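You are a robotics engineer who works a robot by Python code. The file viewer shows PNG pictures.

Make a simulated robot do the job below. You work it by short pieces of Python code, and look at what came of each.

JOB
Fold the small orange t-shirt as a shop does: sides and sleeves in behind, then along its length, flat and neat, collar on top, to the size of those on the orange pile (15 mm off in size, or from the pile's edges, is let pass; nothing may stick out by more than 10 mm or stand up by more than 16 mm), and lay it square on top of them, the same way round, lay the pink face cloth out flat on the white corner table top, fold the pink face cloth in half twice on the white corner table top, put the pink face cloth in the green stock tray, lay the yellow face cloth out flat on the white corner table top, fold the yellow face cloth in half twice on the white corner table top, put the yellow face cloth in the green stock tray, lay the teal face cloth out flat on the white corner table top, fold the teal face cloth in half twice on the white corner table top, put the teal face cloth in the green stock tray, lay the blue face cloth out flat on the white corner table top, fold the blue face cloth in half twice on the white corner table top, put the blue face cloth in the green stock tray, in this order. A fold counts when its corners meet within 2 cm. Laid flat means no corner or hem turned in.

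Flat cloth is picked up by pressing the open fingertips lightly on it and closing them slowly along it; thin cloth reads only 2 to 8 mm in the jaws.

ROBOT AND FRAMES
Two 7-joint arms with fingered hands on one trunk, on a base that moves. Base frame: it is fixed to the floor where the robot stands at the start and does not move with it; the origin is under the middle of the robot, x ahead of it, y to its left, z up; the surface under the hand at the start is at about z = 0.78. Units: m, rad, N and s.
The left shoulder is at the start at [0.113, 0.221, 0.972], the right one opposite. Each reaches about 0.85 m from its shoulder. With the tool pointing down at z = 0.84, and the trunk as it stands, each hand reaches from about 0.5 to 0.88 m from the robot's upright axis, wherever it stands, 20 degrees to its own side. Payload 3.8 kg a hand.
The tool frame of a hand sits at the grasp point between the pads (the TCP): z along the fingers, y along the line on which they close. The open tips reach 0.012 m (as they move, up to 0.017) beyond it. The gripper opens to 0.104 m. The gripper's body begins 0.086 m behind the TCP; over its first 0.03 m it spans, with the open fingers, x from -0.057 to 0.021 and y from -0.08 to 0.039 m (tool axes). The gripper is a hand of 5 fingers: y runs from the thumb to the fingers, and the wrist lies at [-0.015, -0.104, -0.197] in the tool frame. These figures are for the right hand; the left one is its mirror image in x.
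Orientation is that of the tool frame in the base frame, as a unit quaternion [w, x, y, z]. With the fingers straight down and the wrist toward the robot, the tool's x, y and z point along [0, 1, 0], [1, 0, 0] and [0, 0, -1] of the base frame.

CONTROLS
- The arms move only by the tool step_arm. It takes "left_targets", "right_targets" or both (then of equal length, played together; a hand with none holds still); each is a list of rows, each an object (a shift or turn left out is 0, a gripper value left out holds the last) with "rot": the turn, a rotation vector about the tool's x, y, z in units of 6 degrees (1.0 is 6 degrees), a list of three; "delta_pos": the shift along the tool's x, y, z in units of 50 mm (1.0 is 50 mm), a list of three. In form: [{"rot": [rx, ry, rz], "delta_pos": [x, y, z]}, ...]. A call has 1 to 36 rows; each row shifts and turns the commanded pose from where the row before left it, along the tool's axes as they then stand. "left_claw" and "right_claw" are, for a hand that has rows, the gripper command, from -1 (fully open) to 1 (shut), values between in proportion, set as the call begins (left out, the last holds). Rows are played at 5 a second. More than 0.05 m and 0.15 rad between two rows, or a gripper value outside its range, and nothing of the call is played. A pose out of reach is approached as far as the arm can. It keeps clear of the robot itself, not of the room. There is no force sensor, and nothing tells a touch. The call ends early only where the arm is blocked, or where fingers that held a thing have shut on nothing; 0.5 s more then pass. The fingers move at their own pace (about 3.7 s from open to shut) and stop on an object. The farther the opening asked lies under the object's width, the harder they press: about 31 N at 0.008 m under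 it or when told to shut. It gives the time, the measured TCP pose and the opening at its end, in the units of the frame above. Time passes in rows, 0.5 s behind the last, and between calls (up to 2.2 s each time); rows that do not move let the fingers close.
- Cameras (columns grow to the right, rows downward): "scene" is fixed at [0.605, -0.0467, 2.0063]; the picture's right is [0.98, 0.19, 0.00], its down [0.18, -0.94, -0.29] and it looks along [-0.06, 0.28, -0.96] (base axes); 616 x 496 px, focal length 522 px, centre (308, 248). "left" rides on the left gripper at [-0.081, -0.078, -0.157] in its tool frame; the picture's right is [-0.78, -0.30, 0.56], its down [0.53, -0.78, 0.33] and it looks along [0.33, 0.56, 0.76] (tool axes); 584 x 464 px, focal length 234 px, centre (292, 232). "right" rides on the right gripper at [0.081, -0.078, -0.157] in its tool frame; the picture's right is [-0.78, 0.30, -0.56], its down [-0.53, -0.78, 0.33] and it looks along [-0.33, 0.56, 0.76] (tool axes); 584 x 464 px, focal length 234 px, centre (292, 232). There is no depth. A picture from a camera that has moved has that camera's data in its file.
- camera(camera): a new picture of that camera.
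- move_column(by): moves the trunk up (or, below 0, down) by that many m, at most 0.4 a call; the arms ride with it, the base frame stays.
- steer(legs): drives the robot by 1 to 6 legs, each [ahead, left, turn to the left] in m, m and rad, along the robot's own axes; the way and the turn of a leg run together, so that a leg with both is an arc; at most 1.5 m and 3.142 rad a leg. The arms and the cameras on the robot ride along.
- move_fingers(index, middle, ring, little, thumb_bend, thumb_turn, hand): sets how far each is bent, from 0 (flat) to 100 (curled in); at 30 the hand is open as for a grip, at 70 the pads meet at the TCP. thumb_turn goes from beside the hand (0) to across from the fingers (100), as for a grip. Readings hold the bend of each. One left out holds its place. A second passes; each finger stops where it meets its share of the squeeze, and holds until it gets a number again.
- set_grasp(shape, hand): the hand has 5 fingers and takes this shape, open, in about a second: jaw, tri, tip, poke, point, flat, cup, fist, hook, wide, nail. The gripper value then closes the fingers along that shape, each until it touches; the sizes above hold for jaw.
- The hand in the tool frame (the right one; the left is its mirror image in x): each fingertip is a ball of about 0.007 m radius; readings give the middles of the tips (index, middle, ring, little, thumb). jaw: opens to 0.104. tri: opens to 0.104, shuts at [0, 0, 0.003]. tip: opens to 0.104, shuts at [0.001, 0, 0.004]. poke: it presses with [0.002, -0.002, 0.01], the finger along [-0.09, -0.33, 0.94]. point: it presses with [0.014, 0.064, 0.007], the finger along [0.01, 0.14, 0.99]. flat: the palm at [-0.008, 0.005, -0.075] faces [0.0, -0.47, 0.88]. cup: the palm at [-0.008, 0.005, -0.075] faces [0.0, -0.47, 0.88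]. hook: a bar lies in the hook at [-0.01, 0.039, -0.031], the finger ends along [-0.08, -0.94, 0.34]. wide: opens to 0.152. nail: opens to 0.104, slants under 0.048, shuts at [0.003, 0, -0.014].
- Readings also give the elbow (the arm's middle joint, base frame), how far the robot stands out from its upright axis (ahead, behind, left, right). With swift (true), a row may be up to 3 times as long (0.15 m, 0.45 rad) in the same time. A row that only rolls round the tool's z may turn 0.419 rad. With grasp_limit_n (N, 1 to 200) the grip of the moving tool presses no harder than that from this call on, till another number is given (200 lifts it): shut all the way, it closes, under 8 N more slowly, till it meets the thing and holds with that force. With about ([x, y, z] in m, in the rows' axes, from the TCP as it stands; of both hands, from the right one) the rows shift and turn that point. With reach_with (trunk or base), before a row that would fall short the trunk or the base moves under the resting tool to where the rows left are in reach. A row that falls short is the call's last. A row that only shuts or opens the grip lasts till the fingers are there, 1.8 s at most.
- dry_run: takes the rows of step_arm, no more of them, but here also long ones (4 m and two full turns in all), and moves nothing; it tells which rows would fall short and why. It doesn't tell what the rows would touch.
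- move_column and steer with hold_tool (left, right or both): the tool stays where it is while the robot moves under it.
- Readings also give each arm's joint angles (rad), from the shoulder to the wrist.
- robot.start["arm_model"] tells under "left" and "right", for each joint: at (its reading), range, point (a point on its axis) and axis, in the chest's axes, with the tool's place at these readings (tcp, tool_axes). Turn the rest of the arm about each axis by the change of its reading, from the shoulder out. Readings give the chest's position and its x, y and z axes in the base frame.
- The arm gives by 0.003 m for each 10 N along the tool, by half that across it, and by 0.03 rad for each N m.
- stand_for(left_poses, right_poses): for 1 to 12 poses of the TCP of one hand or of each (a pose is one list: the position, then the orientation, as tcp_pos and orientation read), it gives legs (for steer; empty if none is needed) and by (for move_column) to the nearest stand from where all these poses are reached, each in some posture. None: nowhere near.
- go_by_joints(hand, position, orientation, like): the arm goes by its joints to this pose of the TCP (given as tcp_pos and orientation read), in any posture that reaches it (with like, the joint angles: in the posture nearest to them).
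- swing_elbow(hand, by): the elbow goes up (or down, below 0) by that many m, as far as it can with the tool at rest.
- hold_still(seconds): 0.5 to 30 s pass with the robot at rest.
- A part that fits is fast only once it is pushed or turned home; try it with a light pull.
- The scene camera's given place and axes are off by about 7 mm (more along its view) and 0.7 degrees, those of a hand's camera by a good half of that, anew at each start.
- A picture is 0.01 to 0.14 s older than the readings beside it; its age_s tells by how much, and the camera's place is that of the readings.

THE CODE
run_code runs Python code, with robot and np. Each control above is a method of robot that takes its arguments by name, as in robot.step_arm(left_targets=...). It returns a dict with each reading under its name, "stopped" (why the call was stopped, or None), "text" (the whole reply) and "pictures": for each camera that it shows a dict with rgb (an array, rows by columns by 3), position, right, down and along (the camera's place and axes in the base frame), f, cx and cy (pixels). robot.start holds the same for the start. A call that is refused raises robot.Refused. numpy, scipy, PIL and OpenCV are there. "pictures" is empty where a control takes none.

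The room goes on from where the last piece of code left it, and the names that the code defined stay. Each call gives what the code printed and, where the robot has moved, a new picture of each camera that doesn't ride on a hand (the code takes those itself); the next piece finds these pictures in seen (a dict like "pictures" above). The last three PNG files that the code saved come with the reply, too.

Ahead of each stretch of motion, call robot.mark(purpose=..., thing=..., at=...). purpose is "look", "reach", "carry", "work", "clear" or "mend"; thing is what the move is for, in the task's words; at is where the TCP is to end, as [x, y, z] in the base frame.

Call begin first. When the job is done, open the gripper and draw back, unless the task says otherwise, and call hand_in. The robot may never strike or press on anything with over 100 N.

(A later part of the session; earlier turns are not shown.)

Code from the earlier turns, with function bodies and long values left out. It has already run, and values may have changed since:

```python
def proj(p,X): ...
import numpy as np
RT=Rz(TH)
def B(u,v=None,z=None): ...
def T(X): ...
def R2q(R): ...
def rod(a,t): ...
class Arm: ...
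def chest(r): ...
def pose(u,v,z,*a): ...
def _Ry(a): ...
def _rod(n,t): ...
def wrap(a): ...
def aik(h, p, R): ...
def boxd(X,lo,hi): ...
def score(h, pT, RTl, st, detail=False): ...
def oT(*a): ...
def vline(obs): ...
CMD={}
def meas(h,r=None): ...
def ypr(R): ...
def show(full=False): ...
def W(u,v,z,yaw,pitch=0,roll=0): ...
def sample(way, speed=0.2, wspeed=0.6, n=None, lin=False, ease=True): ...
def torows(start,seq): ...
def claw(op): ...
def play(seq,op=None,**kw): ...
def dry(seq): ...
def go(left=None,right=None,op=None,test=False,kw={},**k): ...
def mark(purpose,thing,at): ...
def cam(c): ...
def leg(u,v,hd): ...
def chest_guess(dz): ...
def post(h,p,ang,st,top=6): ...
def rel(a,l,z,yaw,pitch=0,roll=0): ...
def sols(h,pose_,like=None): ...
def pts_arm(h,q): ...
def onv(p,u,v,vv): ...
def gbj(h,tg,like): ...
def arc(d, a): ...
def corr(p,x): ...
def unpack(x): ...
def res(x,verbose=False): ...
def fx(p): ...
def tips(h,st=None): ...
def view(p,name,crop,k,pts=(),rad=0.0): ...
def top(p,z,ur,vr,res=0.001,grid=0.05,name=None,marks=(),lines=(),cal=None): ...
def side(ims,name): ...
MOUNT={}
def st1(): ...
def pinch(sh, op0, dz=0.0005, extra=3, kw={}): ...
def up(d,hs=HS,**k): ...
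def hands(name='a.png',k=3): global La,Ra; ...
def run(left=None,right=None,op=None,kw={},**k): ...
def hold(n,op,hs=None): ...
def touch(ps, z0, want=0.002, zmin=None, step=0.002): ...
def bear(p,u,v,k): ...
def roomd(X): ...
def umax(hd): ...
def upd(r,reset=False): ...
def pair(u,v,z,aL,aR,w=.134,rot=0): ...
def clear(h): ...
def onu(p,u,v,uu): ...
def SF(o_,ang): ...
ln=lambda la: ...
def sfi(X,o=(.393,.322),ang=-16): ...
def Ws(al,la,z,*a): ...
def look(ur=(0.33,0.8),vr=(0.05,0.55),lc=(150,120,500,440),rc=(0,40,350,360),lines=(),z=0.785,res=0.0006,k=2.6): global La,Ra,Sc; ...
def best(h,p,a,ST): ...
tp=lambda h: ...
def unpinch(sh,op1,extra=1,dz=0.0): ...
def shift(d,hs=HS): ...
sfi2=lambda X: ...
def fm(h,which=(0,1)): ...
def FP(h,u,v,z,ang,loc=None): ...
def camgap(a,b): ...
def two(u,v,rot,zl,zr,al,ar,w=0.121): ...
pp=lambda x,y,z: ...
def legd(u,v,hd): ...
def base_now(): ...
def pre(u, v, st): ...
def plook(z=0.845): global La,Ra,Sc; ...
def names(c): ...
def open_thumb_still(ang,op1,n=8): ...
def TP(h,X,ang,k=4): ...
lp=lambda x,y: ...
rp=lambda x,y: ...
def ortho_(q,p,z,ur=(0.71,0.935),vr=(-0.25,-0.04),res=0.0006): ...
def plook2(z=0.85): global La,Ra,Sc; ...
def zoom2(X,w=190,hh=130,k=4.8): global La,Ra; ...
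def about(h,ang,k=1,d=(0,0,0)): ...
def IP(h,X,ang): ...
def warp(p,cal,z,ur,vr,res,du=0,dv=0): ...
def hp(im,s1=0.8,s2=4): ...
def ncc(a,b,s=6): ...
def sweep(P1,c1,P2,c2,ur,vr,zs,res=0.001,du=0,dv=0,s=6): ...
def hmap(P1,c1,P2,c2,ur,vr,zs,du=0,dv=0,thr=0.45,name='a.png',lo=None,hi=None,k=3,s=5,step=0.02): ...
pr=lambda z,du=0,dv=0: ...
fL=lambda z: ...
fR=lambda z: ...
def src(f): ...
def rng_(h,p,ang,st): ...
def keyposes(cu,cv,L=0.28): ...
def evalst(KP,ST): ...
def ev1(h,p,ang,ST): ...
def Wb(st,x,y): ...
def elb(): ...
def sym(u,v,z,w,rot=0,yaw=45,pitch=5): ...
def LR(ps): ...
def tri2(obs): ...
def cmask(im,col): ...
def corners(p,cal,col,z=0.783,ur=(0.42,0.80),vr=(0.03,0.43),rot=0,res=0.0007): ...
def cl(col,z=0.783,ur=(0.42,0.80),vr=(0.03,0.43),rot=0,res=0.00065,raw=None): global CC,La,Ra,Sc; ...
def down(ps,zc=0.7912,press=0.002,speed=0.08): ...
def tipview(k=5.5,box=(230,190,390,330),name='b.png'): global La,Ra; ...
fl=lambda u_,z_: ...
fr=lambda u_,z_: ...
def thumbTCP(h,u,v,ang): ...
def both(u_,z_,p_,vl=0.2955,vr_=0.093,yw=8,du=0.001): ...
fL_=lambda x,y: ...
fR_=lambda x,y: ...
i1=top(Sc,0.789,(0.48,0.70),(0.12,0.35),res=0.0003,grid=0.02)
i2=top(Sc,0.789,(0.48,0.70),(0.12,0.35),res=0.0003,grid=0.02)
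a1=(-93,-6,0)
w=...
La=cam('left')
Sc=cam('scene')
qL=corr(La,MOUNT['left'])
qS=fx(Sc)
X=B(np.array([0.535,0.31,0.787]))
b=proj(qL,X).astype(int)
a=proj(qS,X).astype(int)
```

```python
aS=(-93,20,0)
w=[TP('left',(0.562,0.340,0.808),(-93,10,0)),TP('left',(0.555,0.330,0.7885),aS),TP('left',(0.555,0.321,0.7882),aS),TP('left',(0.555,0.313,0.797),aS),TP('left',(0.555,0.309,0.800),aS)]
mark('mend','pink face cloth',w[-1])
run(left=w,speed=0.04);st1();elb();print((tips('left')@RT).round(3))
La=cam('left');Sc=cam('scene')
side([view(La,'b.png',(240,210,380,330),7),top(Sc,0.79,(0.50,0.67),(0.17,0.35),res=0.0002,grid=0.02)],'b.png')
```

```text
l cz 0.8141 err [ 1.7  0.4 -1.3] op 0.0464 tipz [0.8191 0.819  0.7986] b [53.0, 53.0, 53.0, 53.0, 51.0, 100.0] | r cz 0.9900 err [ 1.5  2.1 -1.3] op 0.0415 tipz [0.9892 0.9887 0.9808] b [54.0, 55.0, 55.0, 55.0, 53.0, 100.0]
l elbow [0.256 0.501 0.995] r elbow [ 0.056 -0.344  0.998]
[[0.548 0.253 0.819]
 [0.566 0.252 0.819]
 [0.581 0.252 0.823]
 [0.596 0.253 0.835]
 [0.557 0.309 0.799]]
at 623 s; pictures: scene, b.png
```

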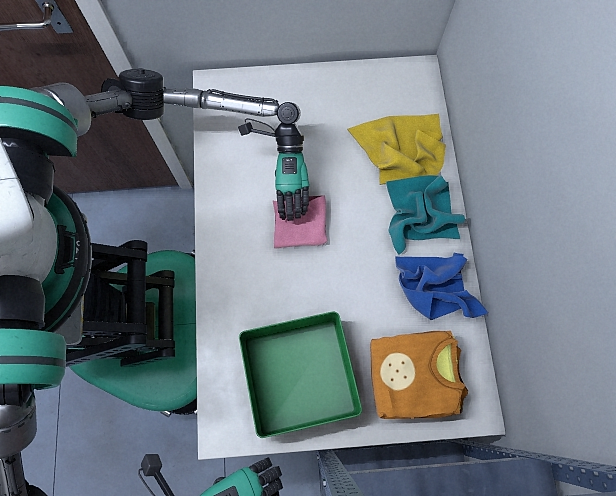

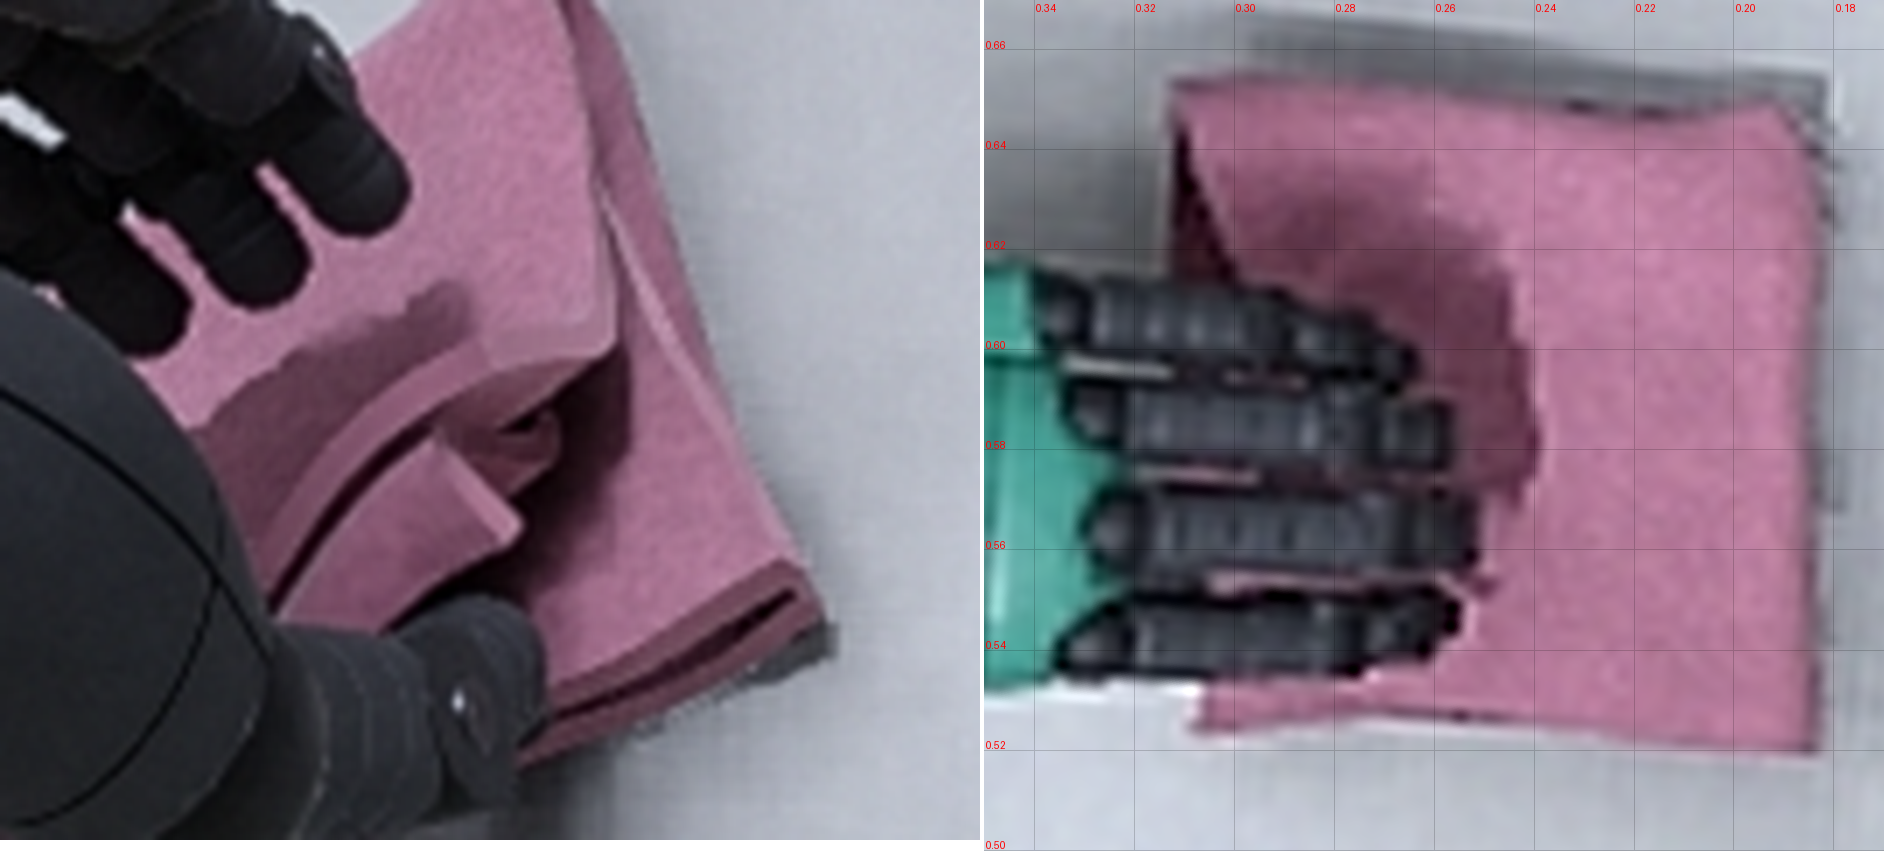

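```python
run(**shift([[0,0.003,0.007],[0,0.003,0.014]],('left',)),speed=0.03);st1();print((tips('left')@RT).round(3))
La=cam('left');Sc=cam('scene')
side([view(La,'b.png',(240,210,380,330),7),top(Sc,0.79,(0.50,0.67),(0.17,0.35),res=0.0002,grid=0.02)],'b.png')
```

```text
l cz 0.8281 err [ 1.5  0.7 -1.6] op 0.0464 tipz [0.8328 0.8327 0.8123] b [53.0, 53.0, 53.0, 53.0, 51.0, 100.0] | r cz 0.9900 err [ 1.4  2.2 -1.3] op 0.0415 tipz [0.9892 0.9887 0.9808] b [54.0, 55.0, 55.0, 55.0, 53.0, 100.0]
[[0.548 0.256 0.833]
 [0.565 0.255 0.833]
 [0.58  0.255 0.837]
 [0.595 0.257 0.849]
 [0.556 0.313 0.812]]
at 624 s; pictures: scene, b.png
```

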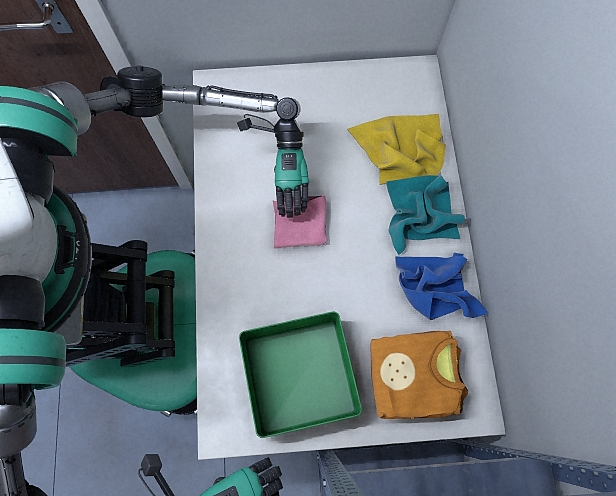

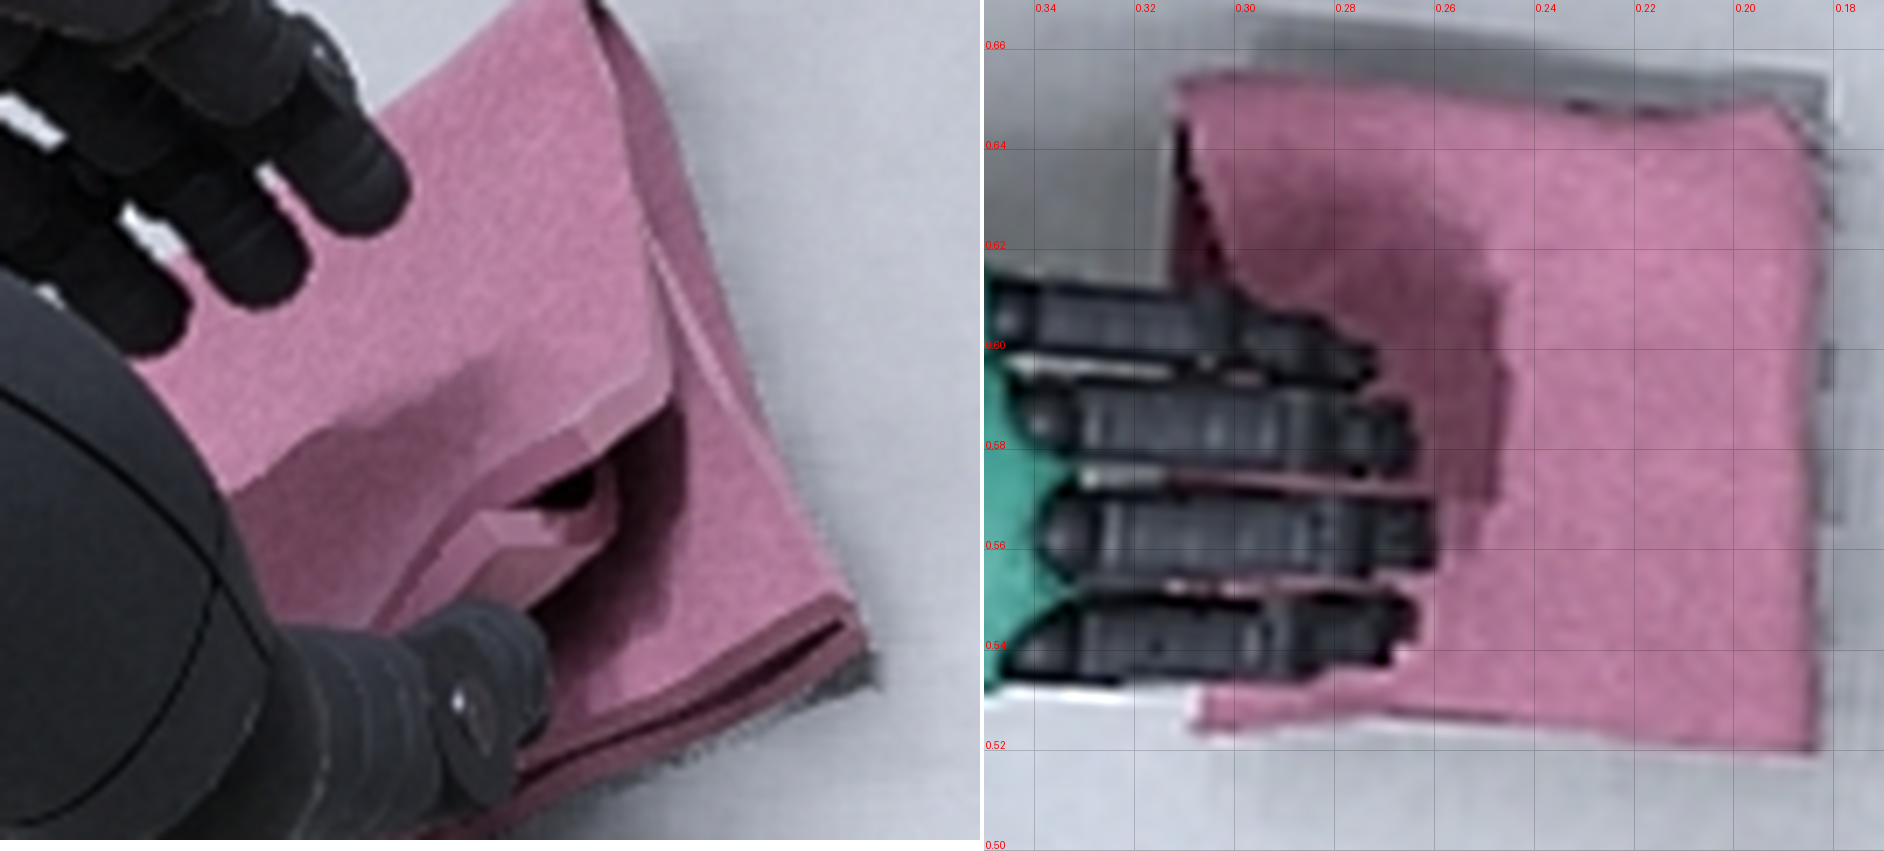

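```python
p,Rm=CMD['left'];d=B(np.array([0.001,0.0185,-0.0095]));n=8
seq={'left':[(p+d*min(1,(i+1)/n),Rm) for i in range(n+3)]}
play(seq,{'left':0},grasp_limit_n=15);st1();print((tips('left')@RT).round(3))
La=cam('left');Sc=cam('scene')
side([view(La,'b.png',(240,210,380,330),7),top(Sc,0.79,(0.50,0.67),(0.17,0.35),res=0.0002,grid=0.02)],'b.png')
```

```text
l cz 0.8186 err [ 1.1  0.7 -1.6] op 0.0 tipz [0.8145 0.812  0.8098] b [68.0, 71.0, 72.0, 72.0, 70.0, 100.0] | r cz 0.9900 err [ 1.5  2.1 -1.2] op 0.0415 tipz [0.9893 0.9888 0.9809] b [54.0, 55.0, 55.0, 55.0, 53.0, 100.0]
[[0.55  0.296 0.814]
 [0.566 0.3   0.812]
 [0.583 0.303 0.817]
 [0.598 0.305 0.828]
 [0.556 0.31  0.81 ]]
at 627 s; pictures: scene, b.png
```

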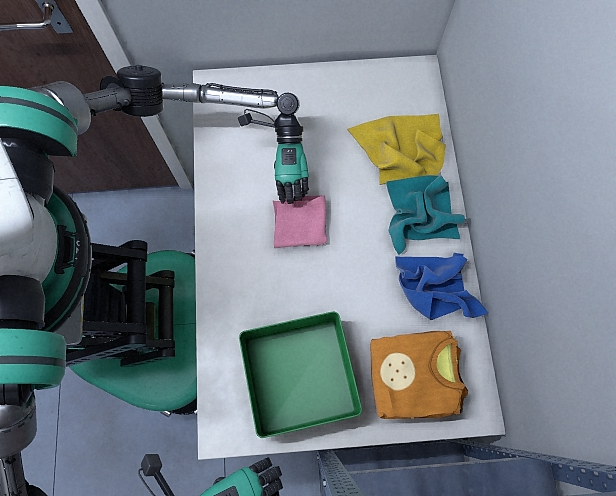

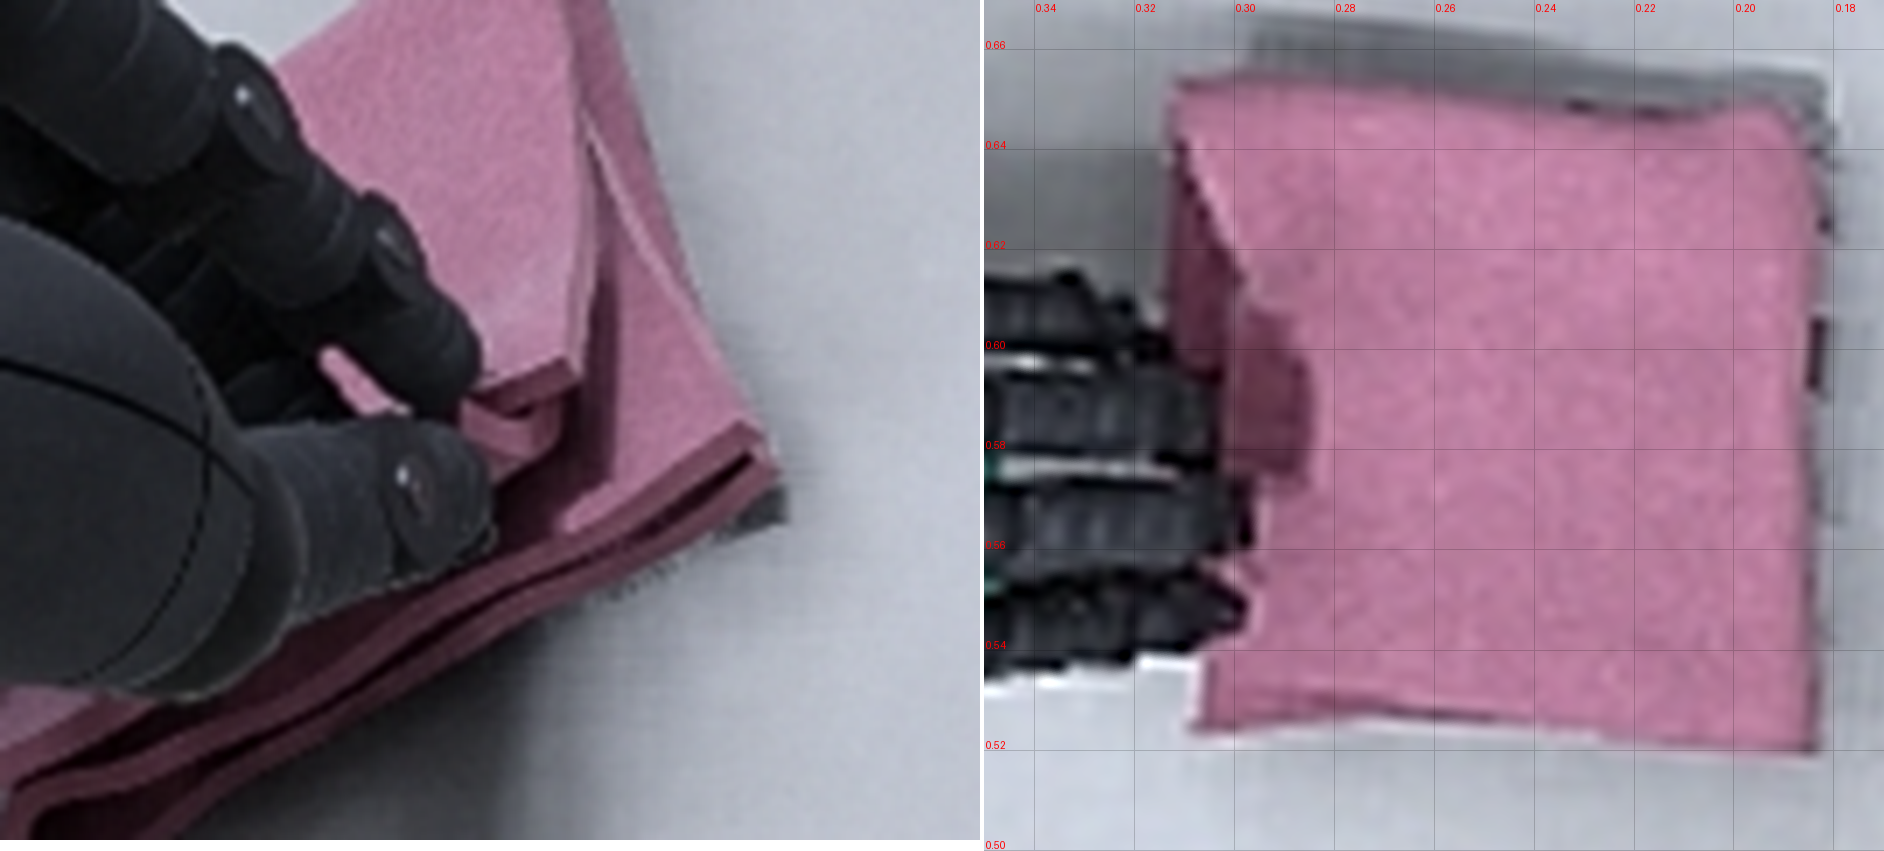

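```python
P0=T(CMD['left'][0]);print(P0)
run(**shift([[-0.006,-0.010,0.018],[-0.019,-0.018,0.028]],('left',)),speed=0.04);st1();print((tips('left')@RT).round(3))
La=cam('left');Sc=cam('scene')
side([view(La,'b.png',(220,190,380,330),6),top(Sc,0.79,(0.50,0.67),(0.17,0.35),res=0.0002,grid=0.02)],'b.png')
```

```text
[0.5546366  0.30257412 0.81861369]
l cz 0.8466 err [ 1.4  0.5 -1.7] op 0.0 tipz [0.8423 0.8399 0.8384] b [69.0, 71.0, 72.0, 72.0, 70.0, 100.0] | r cz 0.9900 err [ 1.4  2.2 -1.3] op 0.0415 tipz [0.9892 0.9887 0.9808] b [54.0, 55.0, 55.0, 55.0, 53.0, 100.0]
[[0.532 0.279 0.842]
 [0.548 0.281 0.84 ]
 [0.564 0.285 0.845]
 [0.579 0.286 0.856]
 [0.537 0.291 0.838]]
at 629 s; pictures: scene, b.png
```

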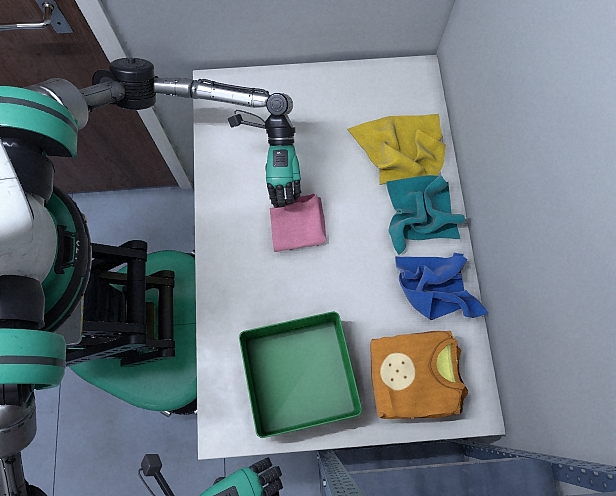

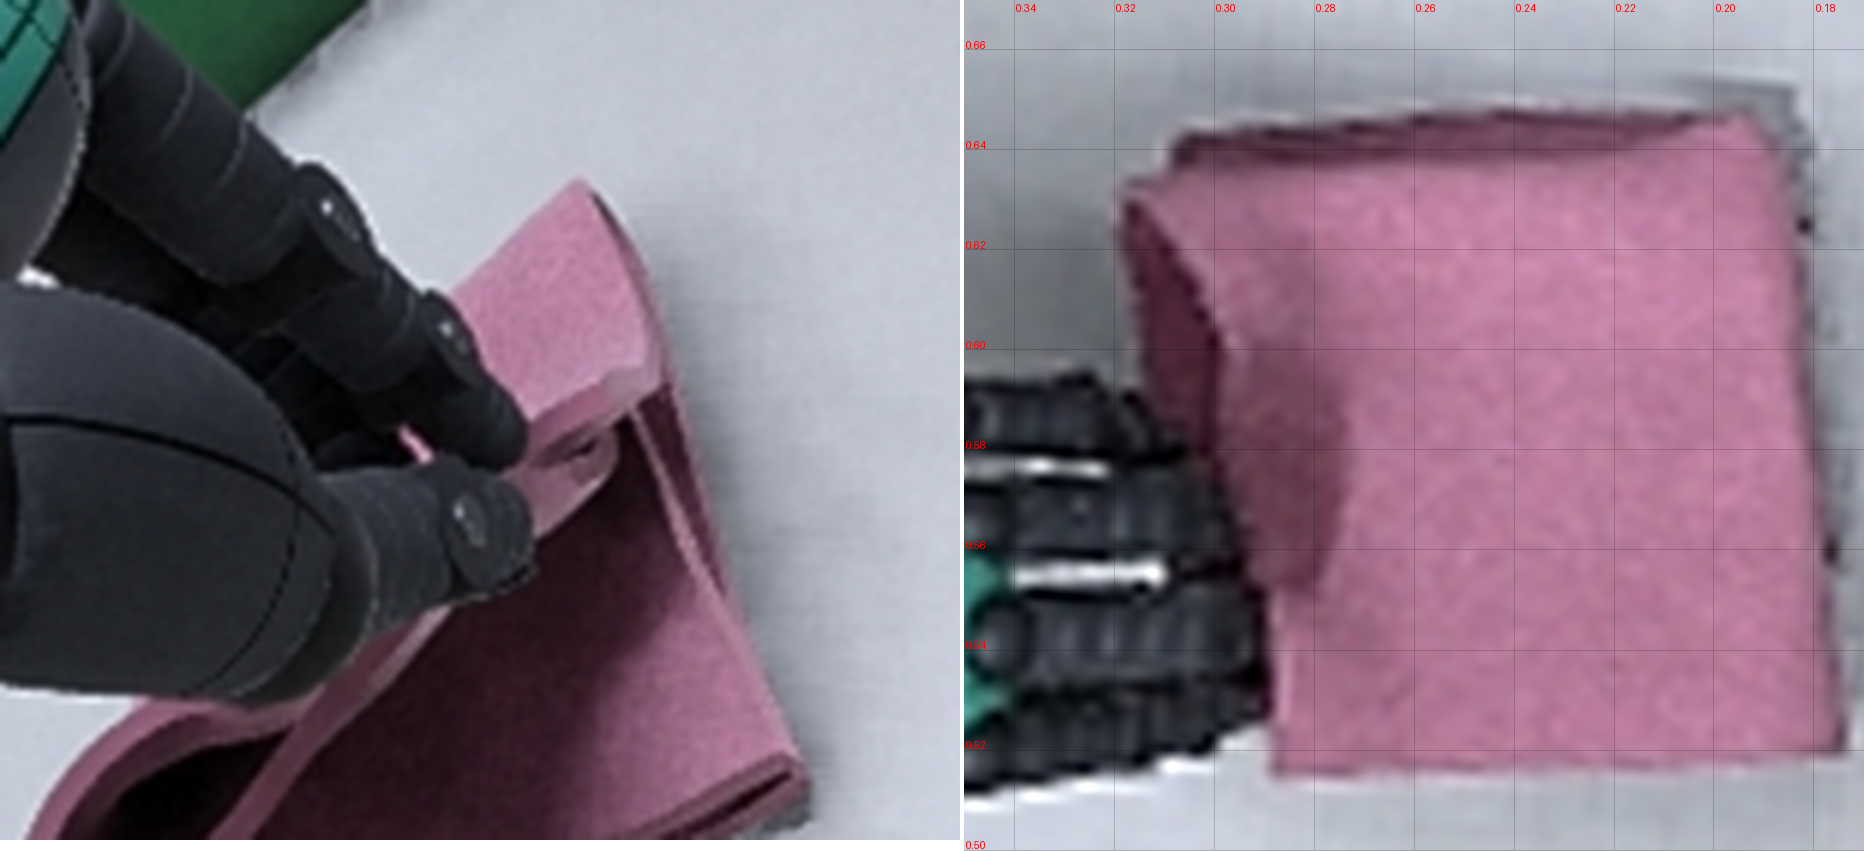

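```python
qL=corr(La,MOUNT['left'])
side([top(La,z,(0.49,0.66),(0.20,0.34),res=0.00022,grid=0.01,cal=MOUNT['left']) for z in (0.784,0.835)],'a.png')
print(T(La['position']))
```

```text
[0.46336252 0.41652041 0.9657    ]
at 629 s; pictures: a.png
```

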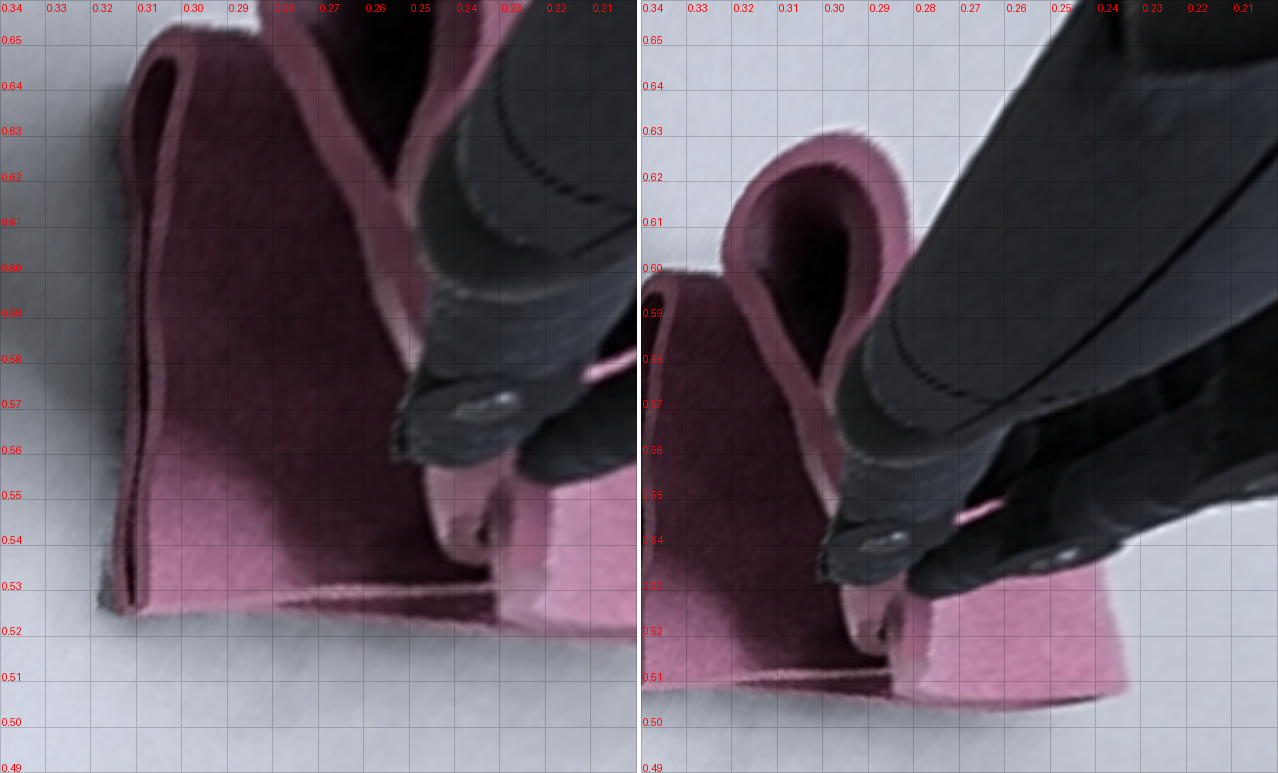

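```python
Rm=CMD['left'][1]
w=[(B(P0+np.array([-0.018,-0.009,0.012])),Rm),(B(P0+np.array([-0.018,-0.002,-0.003])),Rm)]
run(left=w,speed=0.04)
p,Rm=CMD['left'];d=B(np.array([0.0,0.010,0.010]));n=6
play({'left':[(p+d*min(1,(i+1)/n),Rm) for i in range(n+1)]},{'left':0.04});st1();print((tips('left')@RT).round(3))
La=cam('left');Sc=cam('scene')
side([view(La,'b.png',(220,190,380,330),6),top(Sc,0.79,(0.50,0.67),(0.17,0.35),res=0.0002,grid=0.02)],'b.png')
side([top(La,z,(0.50,0.57),(0.275,0.335),res=0.0001,grid=0.01,cal=MOUNT['left']) for z in (0.784,0.791,0.796)],'a.png')
```

```text
l cz 0.8256 err [ 1.5  0.1 -1.7] op 0.0396 tipz [0.8298 0.8294 0.8113] b [55.0, 55.0, 55.0, 55.0, 55.0, 100.0] | r cz 0.9900 err [ 1.5  2.1 -1.2] op 0.0415 tipz [0.9893 0.9888 0.9809] b [54.0, 55.0, 55.0, 55.0, 53.0, 100.0]
[[0.531 0.285 0.83 ]
 [0.547 0.283 0.829]
 [0.565 0.283 0.834]
 [0.579 0.285 0.845]
 [0.54  0.335 0.811]]
at 632 s; pictures: scene, b.png, a.png
```

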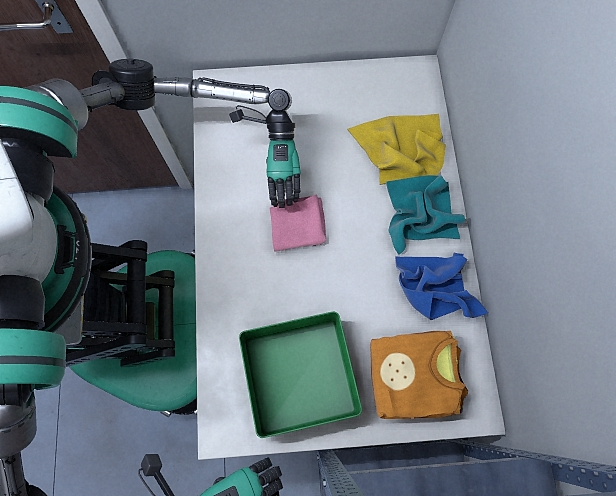

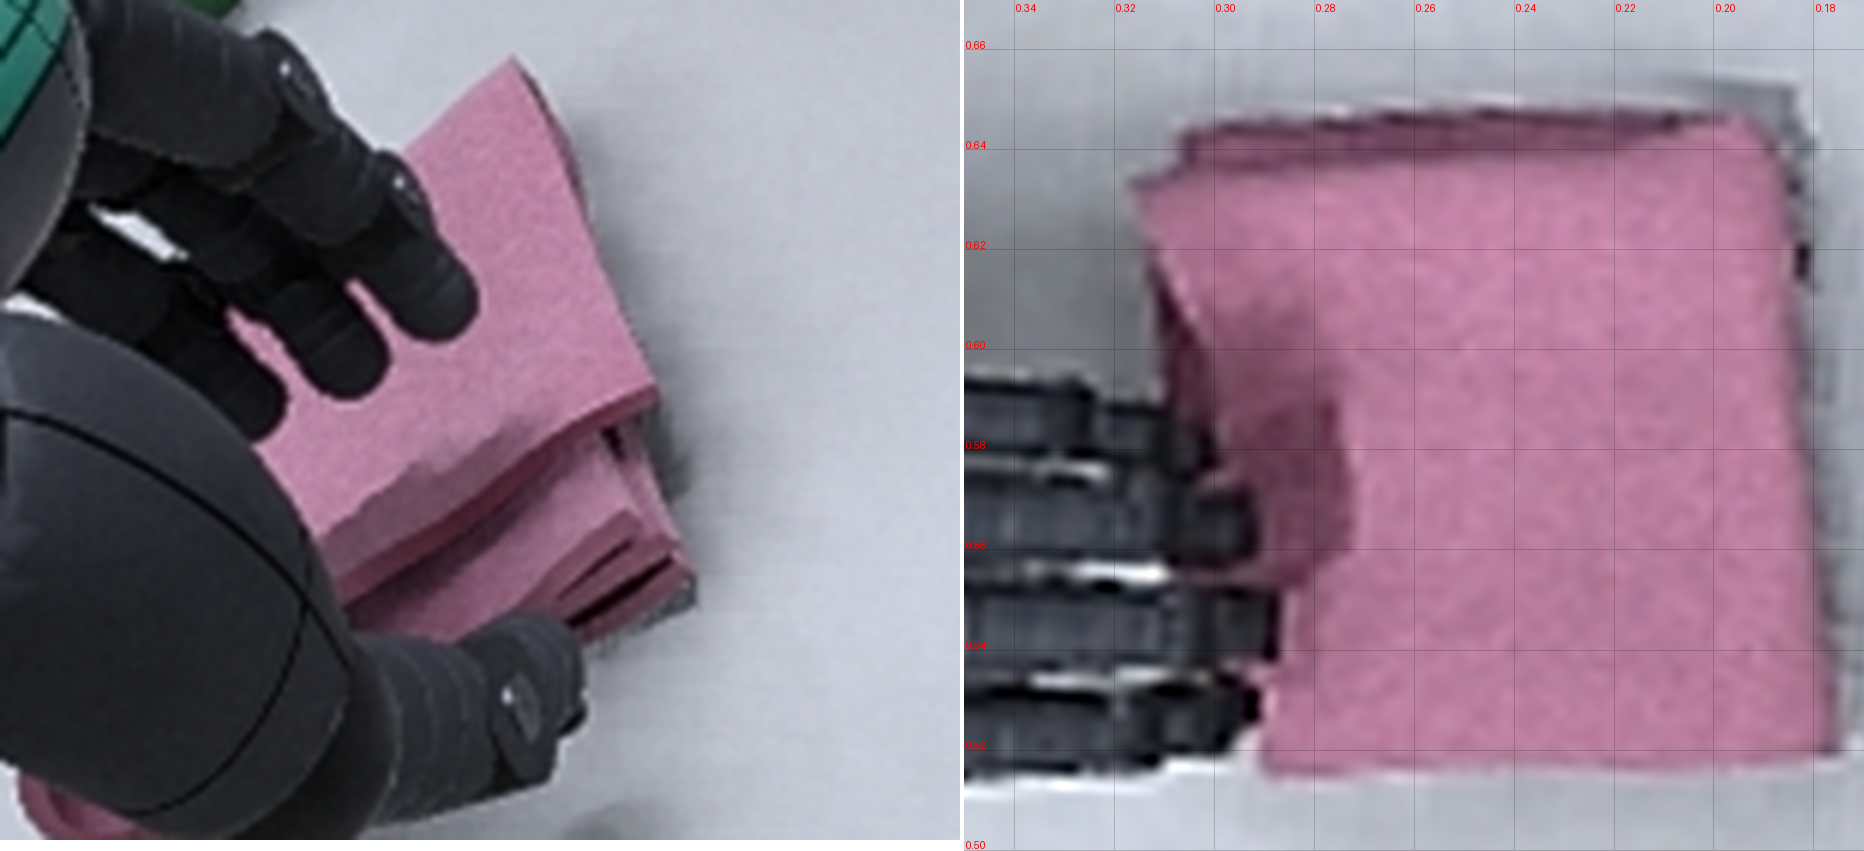

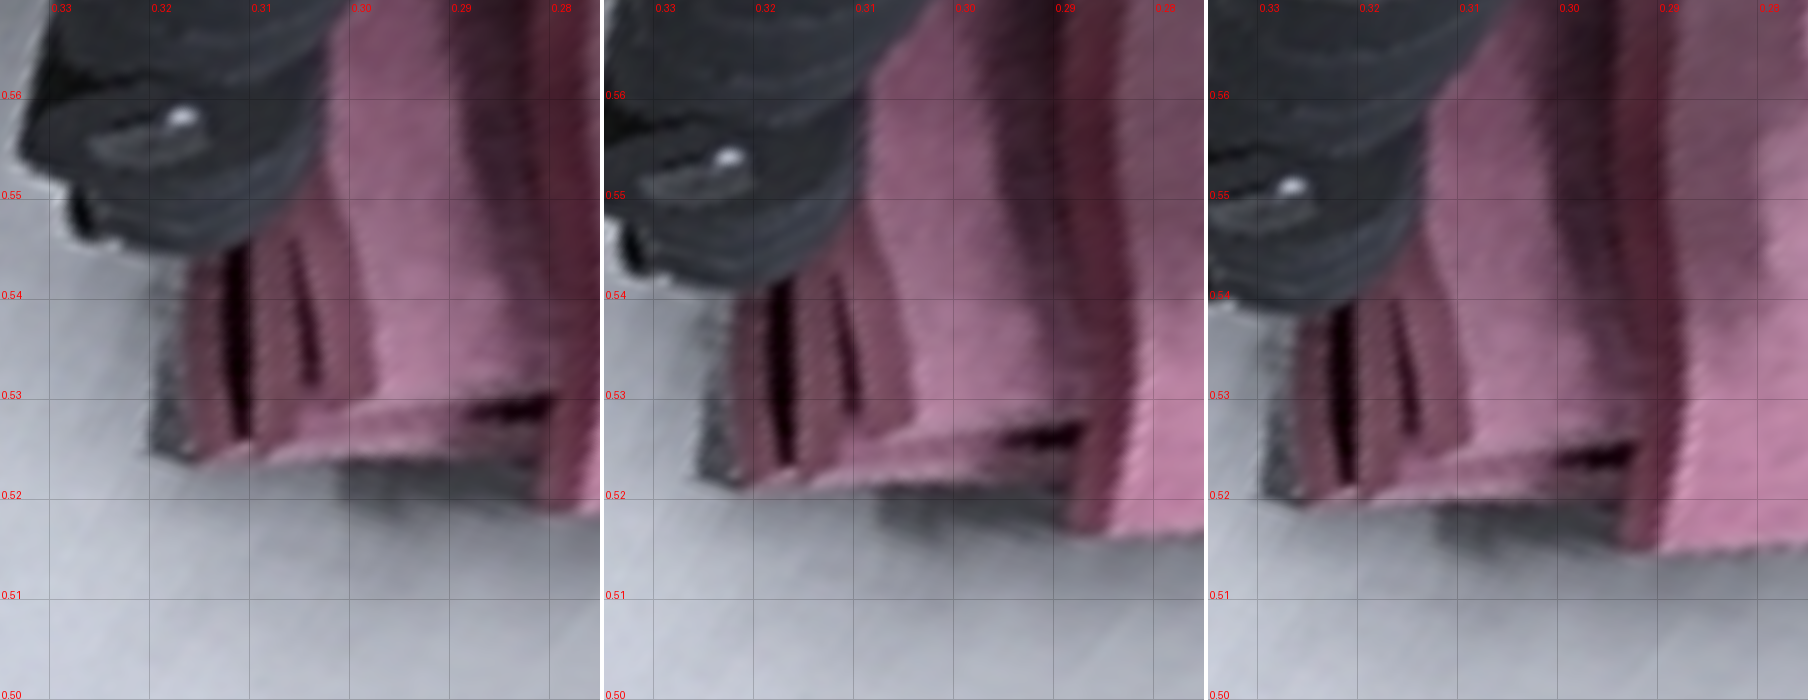

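```python
aS=(-52,22,0)
w=[TP('left',(0.512,0.322,0.812),(-70,21,0)),TP('left',(0.503,0.300,0.7905),aS),TP('left',(0.511,0.292,0.790),aS),TP('left',(0.515,0.289,0.800),aS),TP('left',(0.521,0.283,0.808),aS),TP('left',(0.526,0.278,0.810),aS)]
mark('mend','pink face cloth',w[-1])
run(left=w,speed=0.045);st1();elb();print((tips('left')@RT).round(3))
La=cam('left');Sc=cam('scene')
side([view(La,'b.png',(240,210,380,330),7),top(Sc,0.79,(0.50,0.67),(0.17,0.35),res=0.0002,grid=0.02)],'b.png')
```

```text
l cz 0.8233 err [ 1.5  0.  -2. ] op 0.0394 tipz [0.8279 0.8275 0.8081] b [55.0, 55.0, 55.0, 55.0, 55.0, 100.0] | r cz 0.9900 err [ 1.4  2.2 -1.2] op 0.0415 tipz [0.9892 0.9888 0.9809] b [54.0, 55.0, 55.0, 55.0, 53.0, 100.0]
l elbow [0.165 0.564 1.005] r elbow [ 0.056 -0.344  0.998]
[[0.554 0.235 0.828]
 [0.567 0.245 0.827]
 [0.58  0.256 0.832]
 [0.59  0.267 0.843]
 [0.527 0.278 0.808]]
at 635 s; pictures: scene, b.png
```

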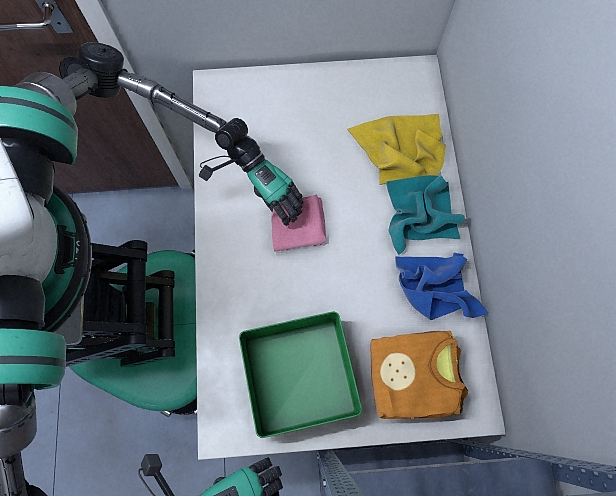

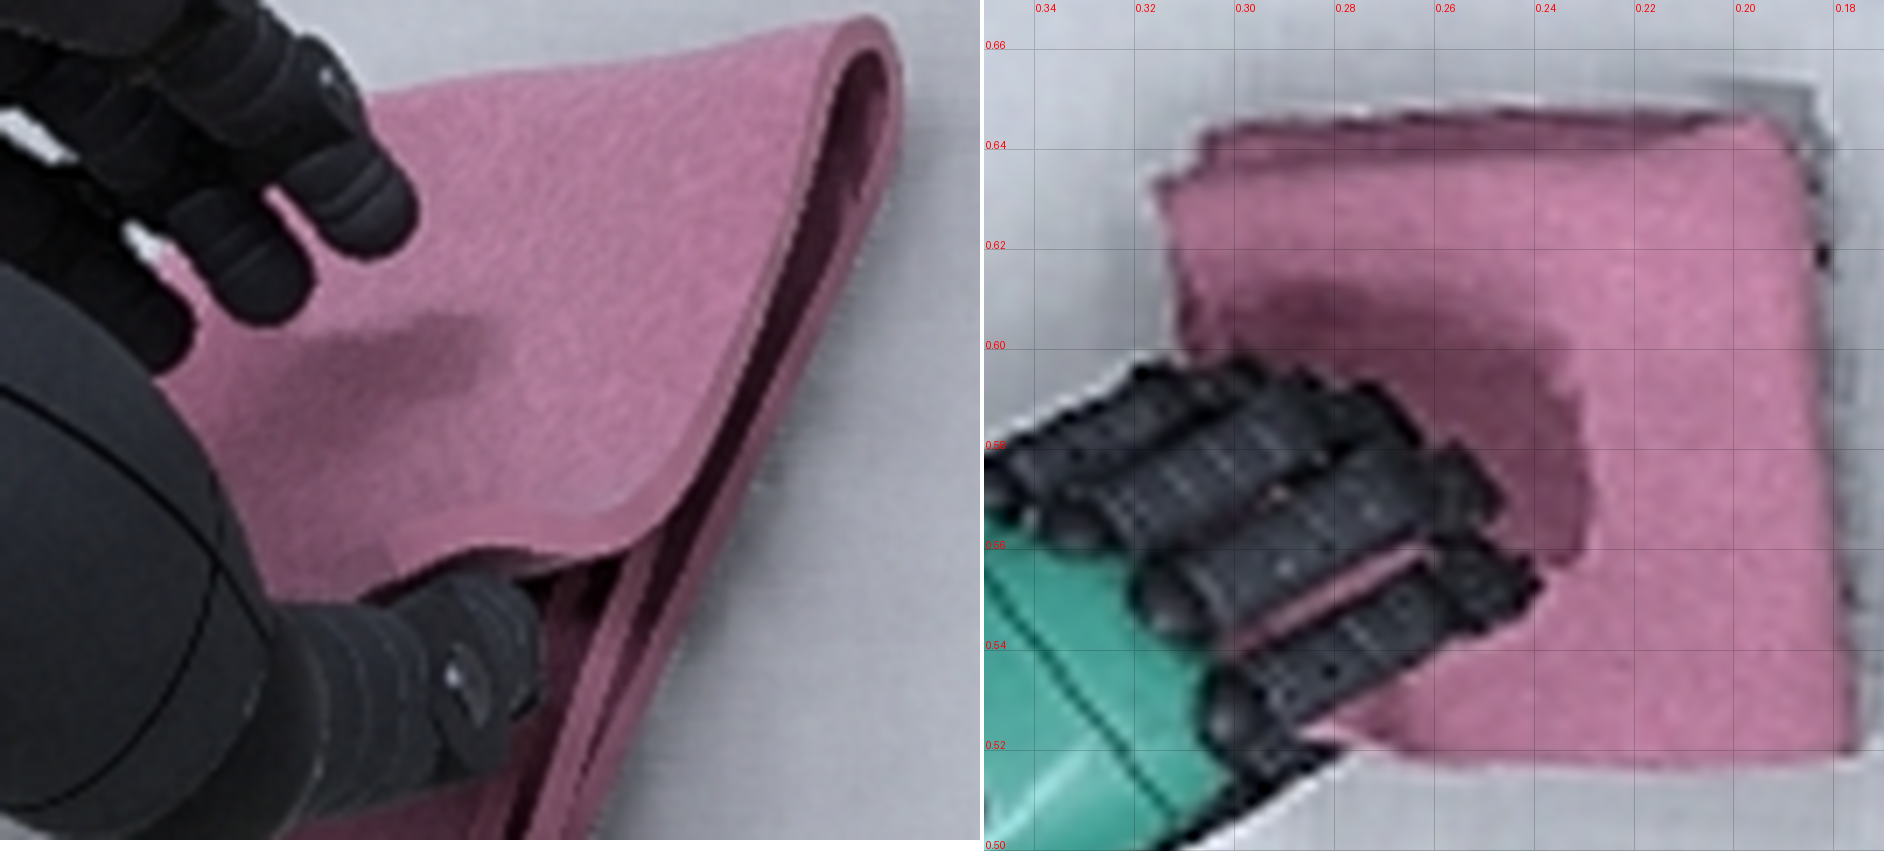

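```python
def thumb_still_close(h,op0,lower=0.002,inward=0.0015):
    p,Rm=CMD[h];y=Rm[:,1];d=-y*((op0-0.001)/2-inward)+np.array([0,0,-lower]);n=max(3,int(round(op0/0.028*5)))
    return play({h:[(p+d*min(1,(i+1)/n),Rm) for i in range(n+3)]},{h:0},grasp_limit_n=15)
thumb_still_close('left',0.04);st1();print((tips('left')@RT).round(3))
P0=T(CMD['left'][0]);print(P0)
La=cam('left');i0=view(La,'b.png',(240,210,380,330),6)
run(**shift([[0.004,0.002,0.014],[0.009,0.010,0.010],[0.009,0.016,0.001]],('left',)),speed=0.03);st1();print((tips('left')@RT).round(3))
La=cam('left');Sc=cam('scene')
side([i0,view(La,'b.png',(240,210,380,350),6)],'b.png')
side([top(La,0.784,(0.50,0.60),(0.24,0.335),res=0.00013,grid=0.01,cal=MOUNT['left']),top(Sc,0.79,(0.50,0.67),(0.16,0.35),res=0.0002,grid=0.02)],'a.png')
```

```text
l cz 0.8145 err [ 1.6  0.4 -1.6] op 0.0 tipz [0.8111 0.8091 0.806 ] b [68.0, 71.0, 72.0, 72.0, 70.0, 100.0] | r cz 0.9900 err [ 1.4  2.2 -1.2] op 0.0415 tipz [0.9893 0.9888 0.9809] b [54.0, 55.0, 55.0, 55.0, 53.0, 100.0]
[[0.532 0.264 0.811]
 [0.543 0.276 0.809]
 [0.554 0.29  0.812]
 [0.563 0.301 0.825]
 [0.527 0.278 0.806]]
[0.53031125 0.27199457 0.81454355]
l cz 0.8155 err [ 1.8  0.7 -1.8] op 0.0 tipz [0.811  0.8099 0.8079] b [68.0, 71.0, 72.0, 72.0, 70.0, 100.0] | r cz 0.9900 err [ 1.4  2.2 -1.2] op 0.0415 tipz [0.9893 0.9888 0.9809] b [54.0, 55.0, 55.0, 55.0, 53.0, 100.0]
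[[0.539 0.28  0.811]
 [0.553 0.293 0.81 ]
 [0.563 0.306 0.813]
 [0.572 0.317 0.826]
 [0.537 0.294 0.808]]
at 639 s; pictures: scene, b.png, a.png
```

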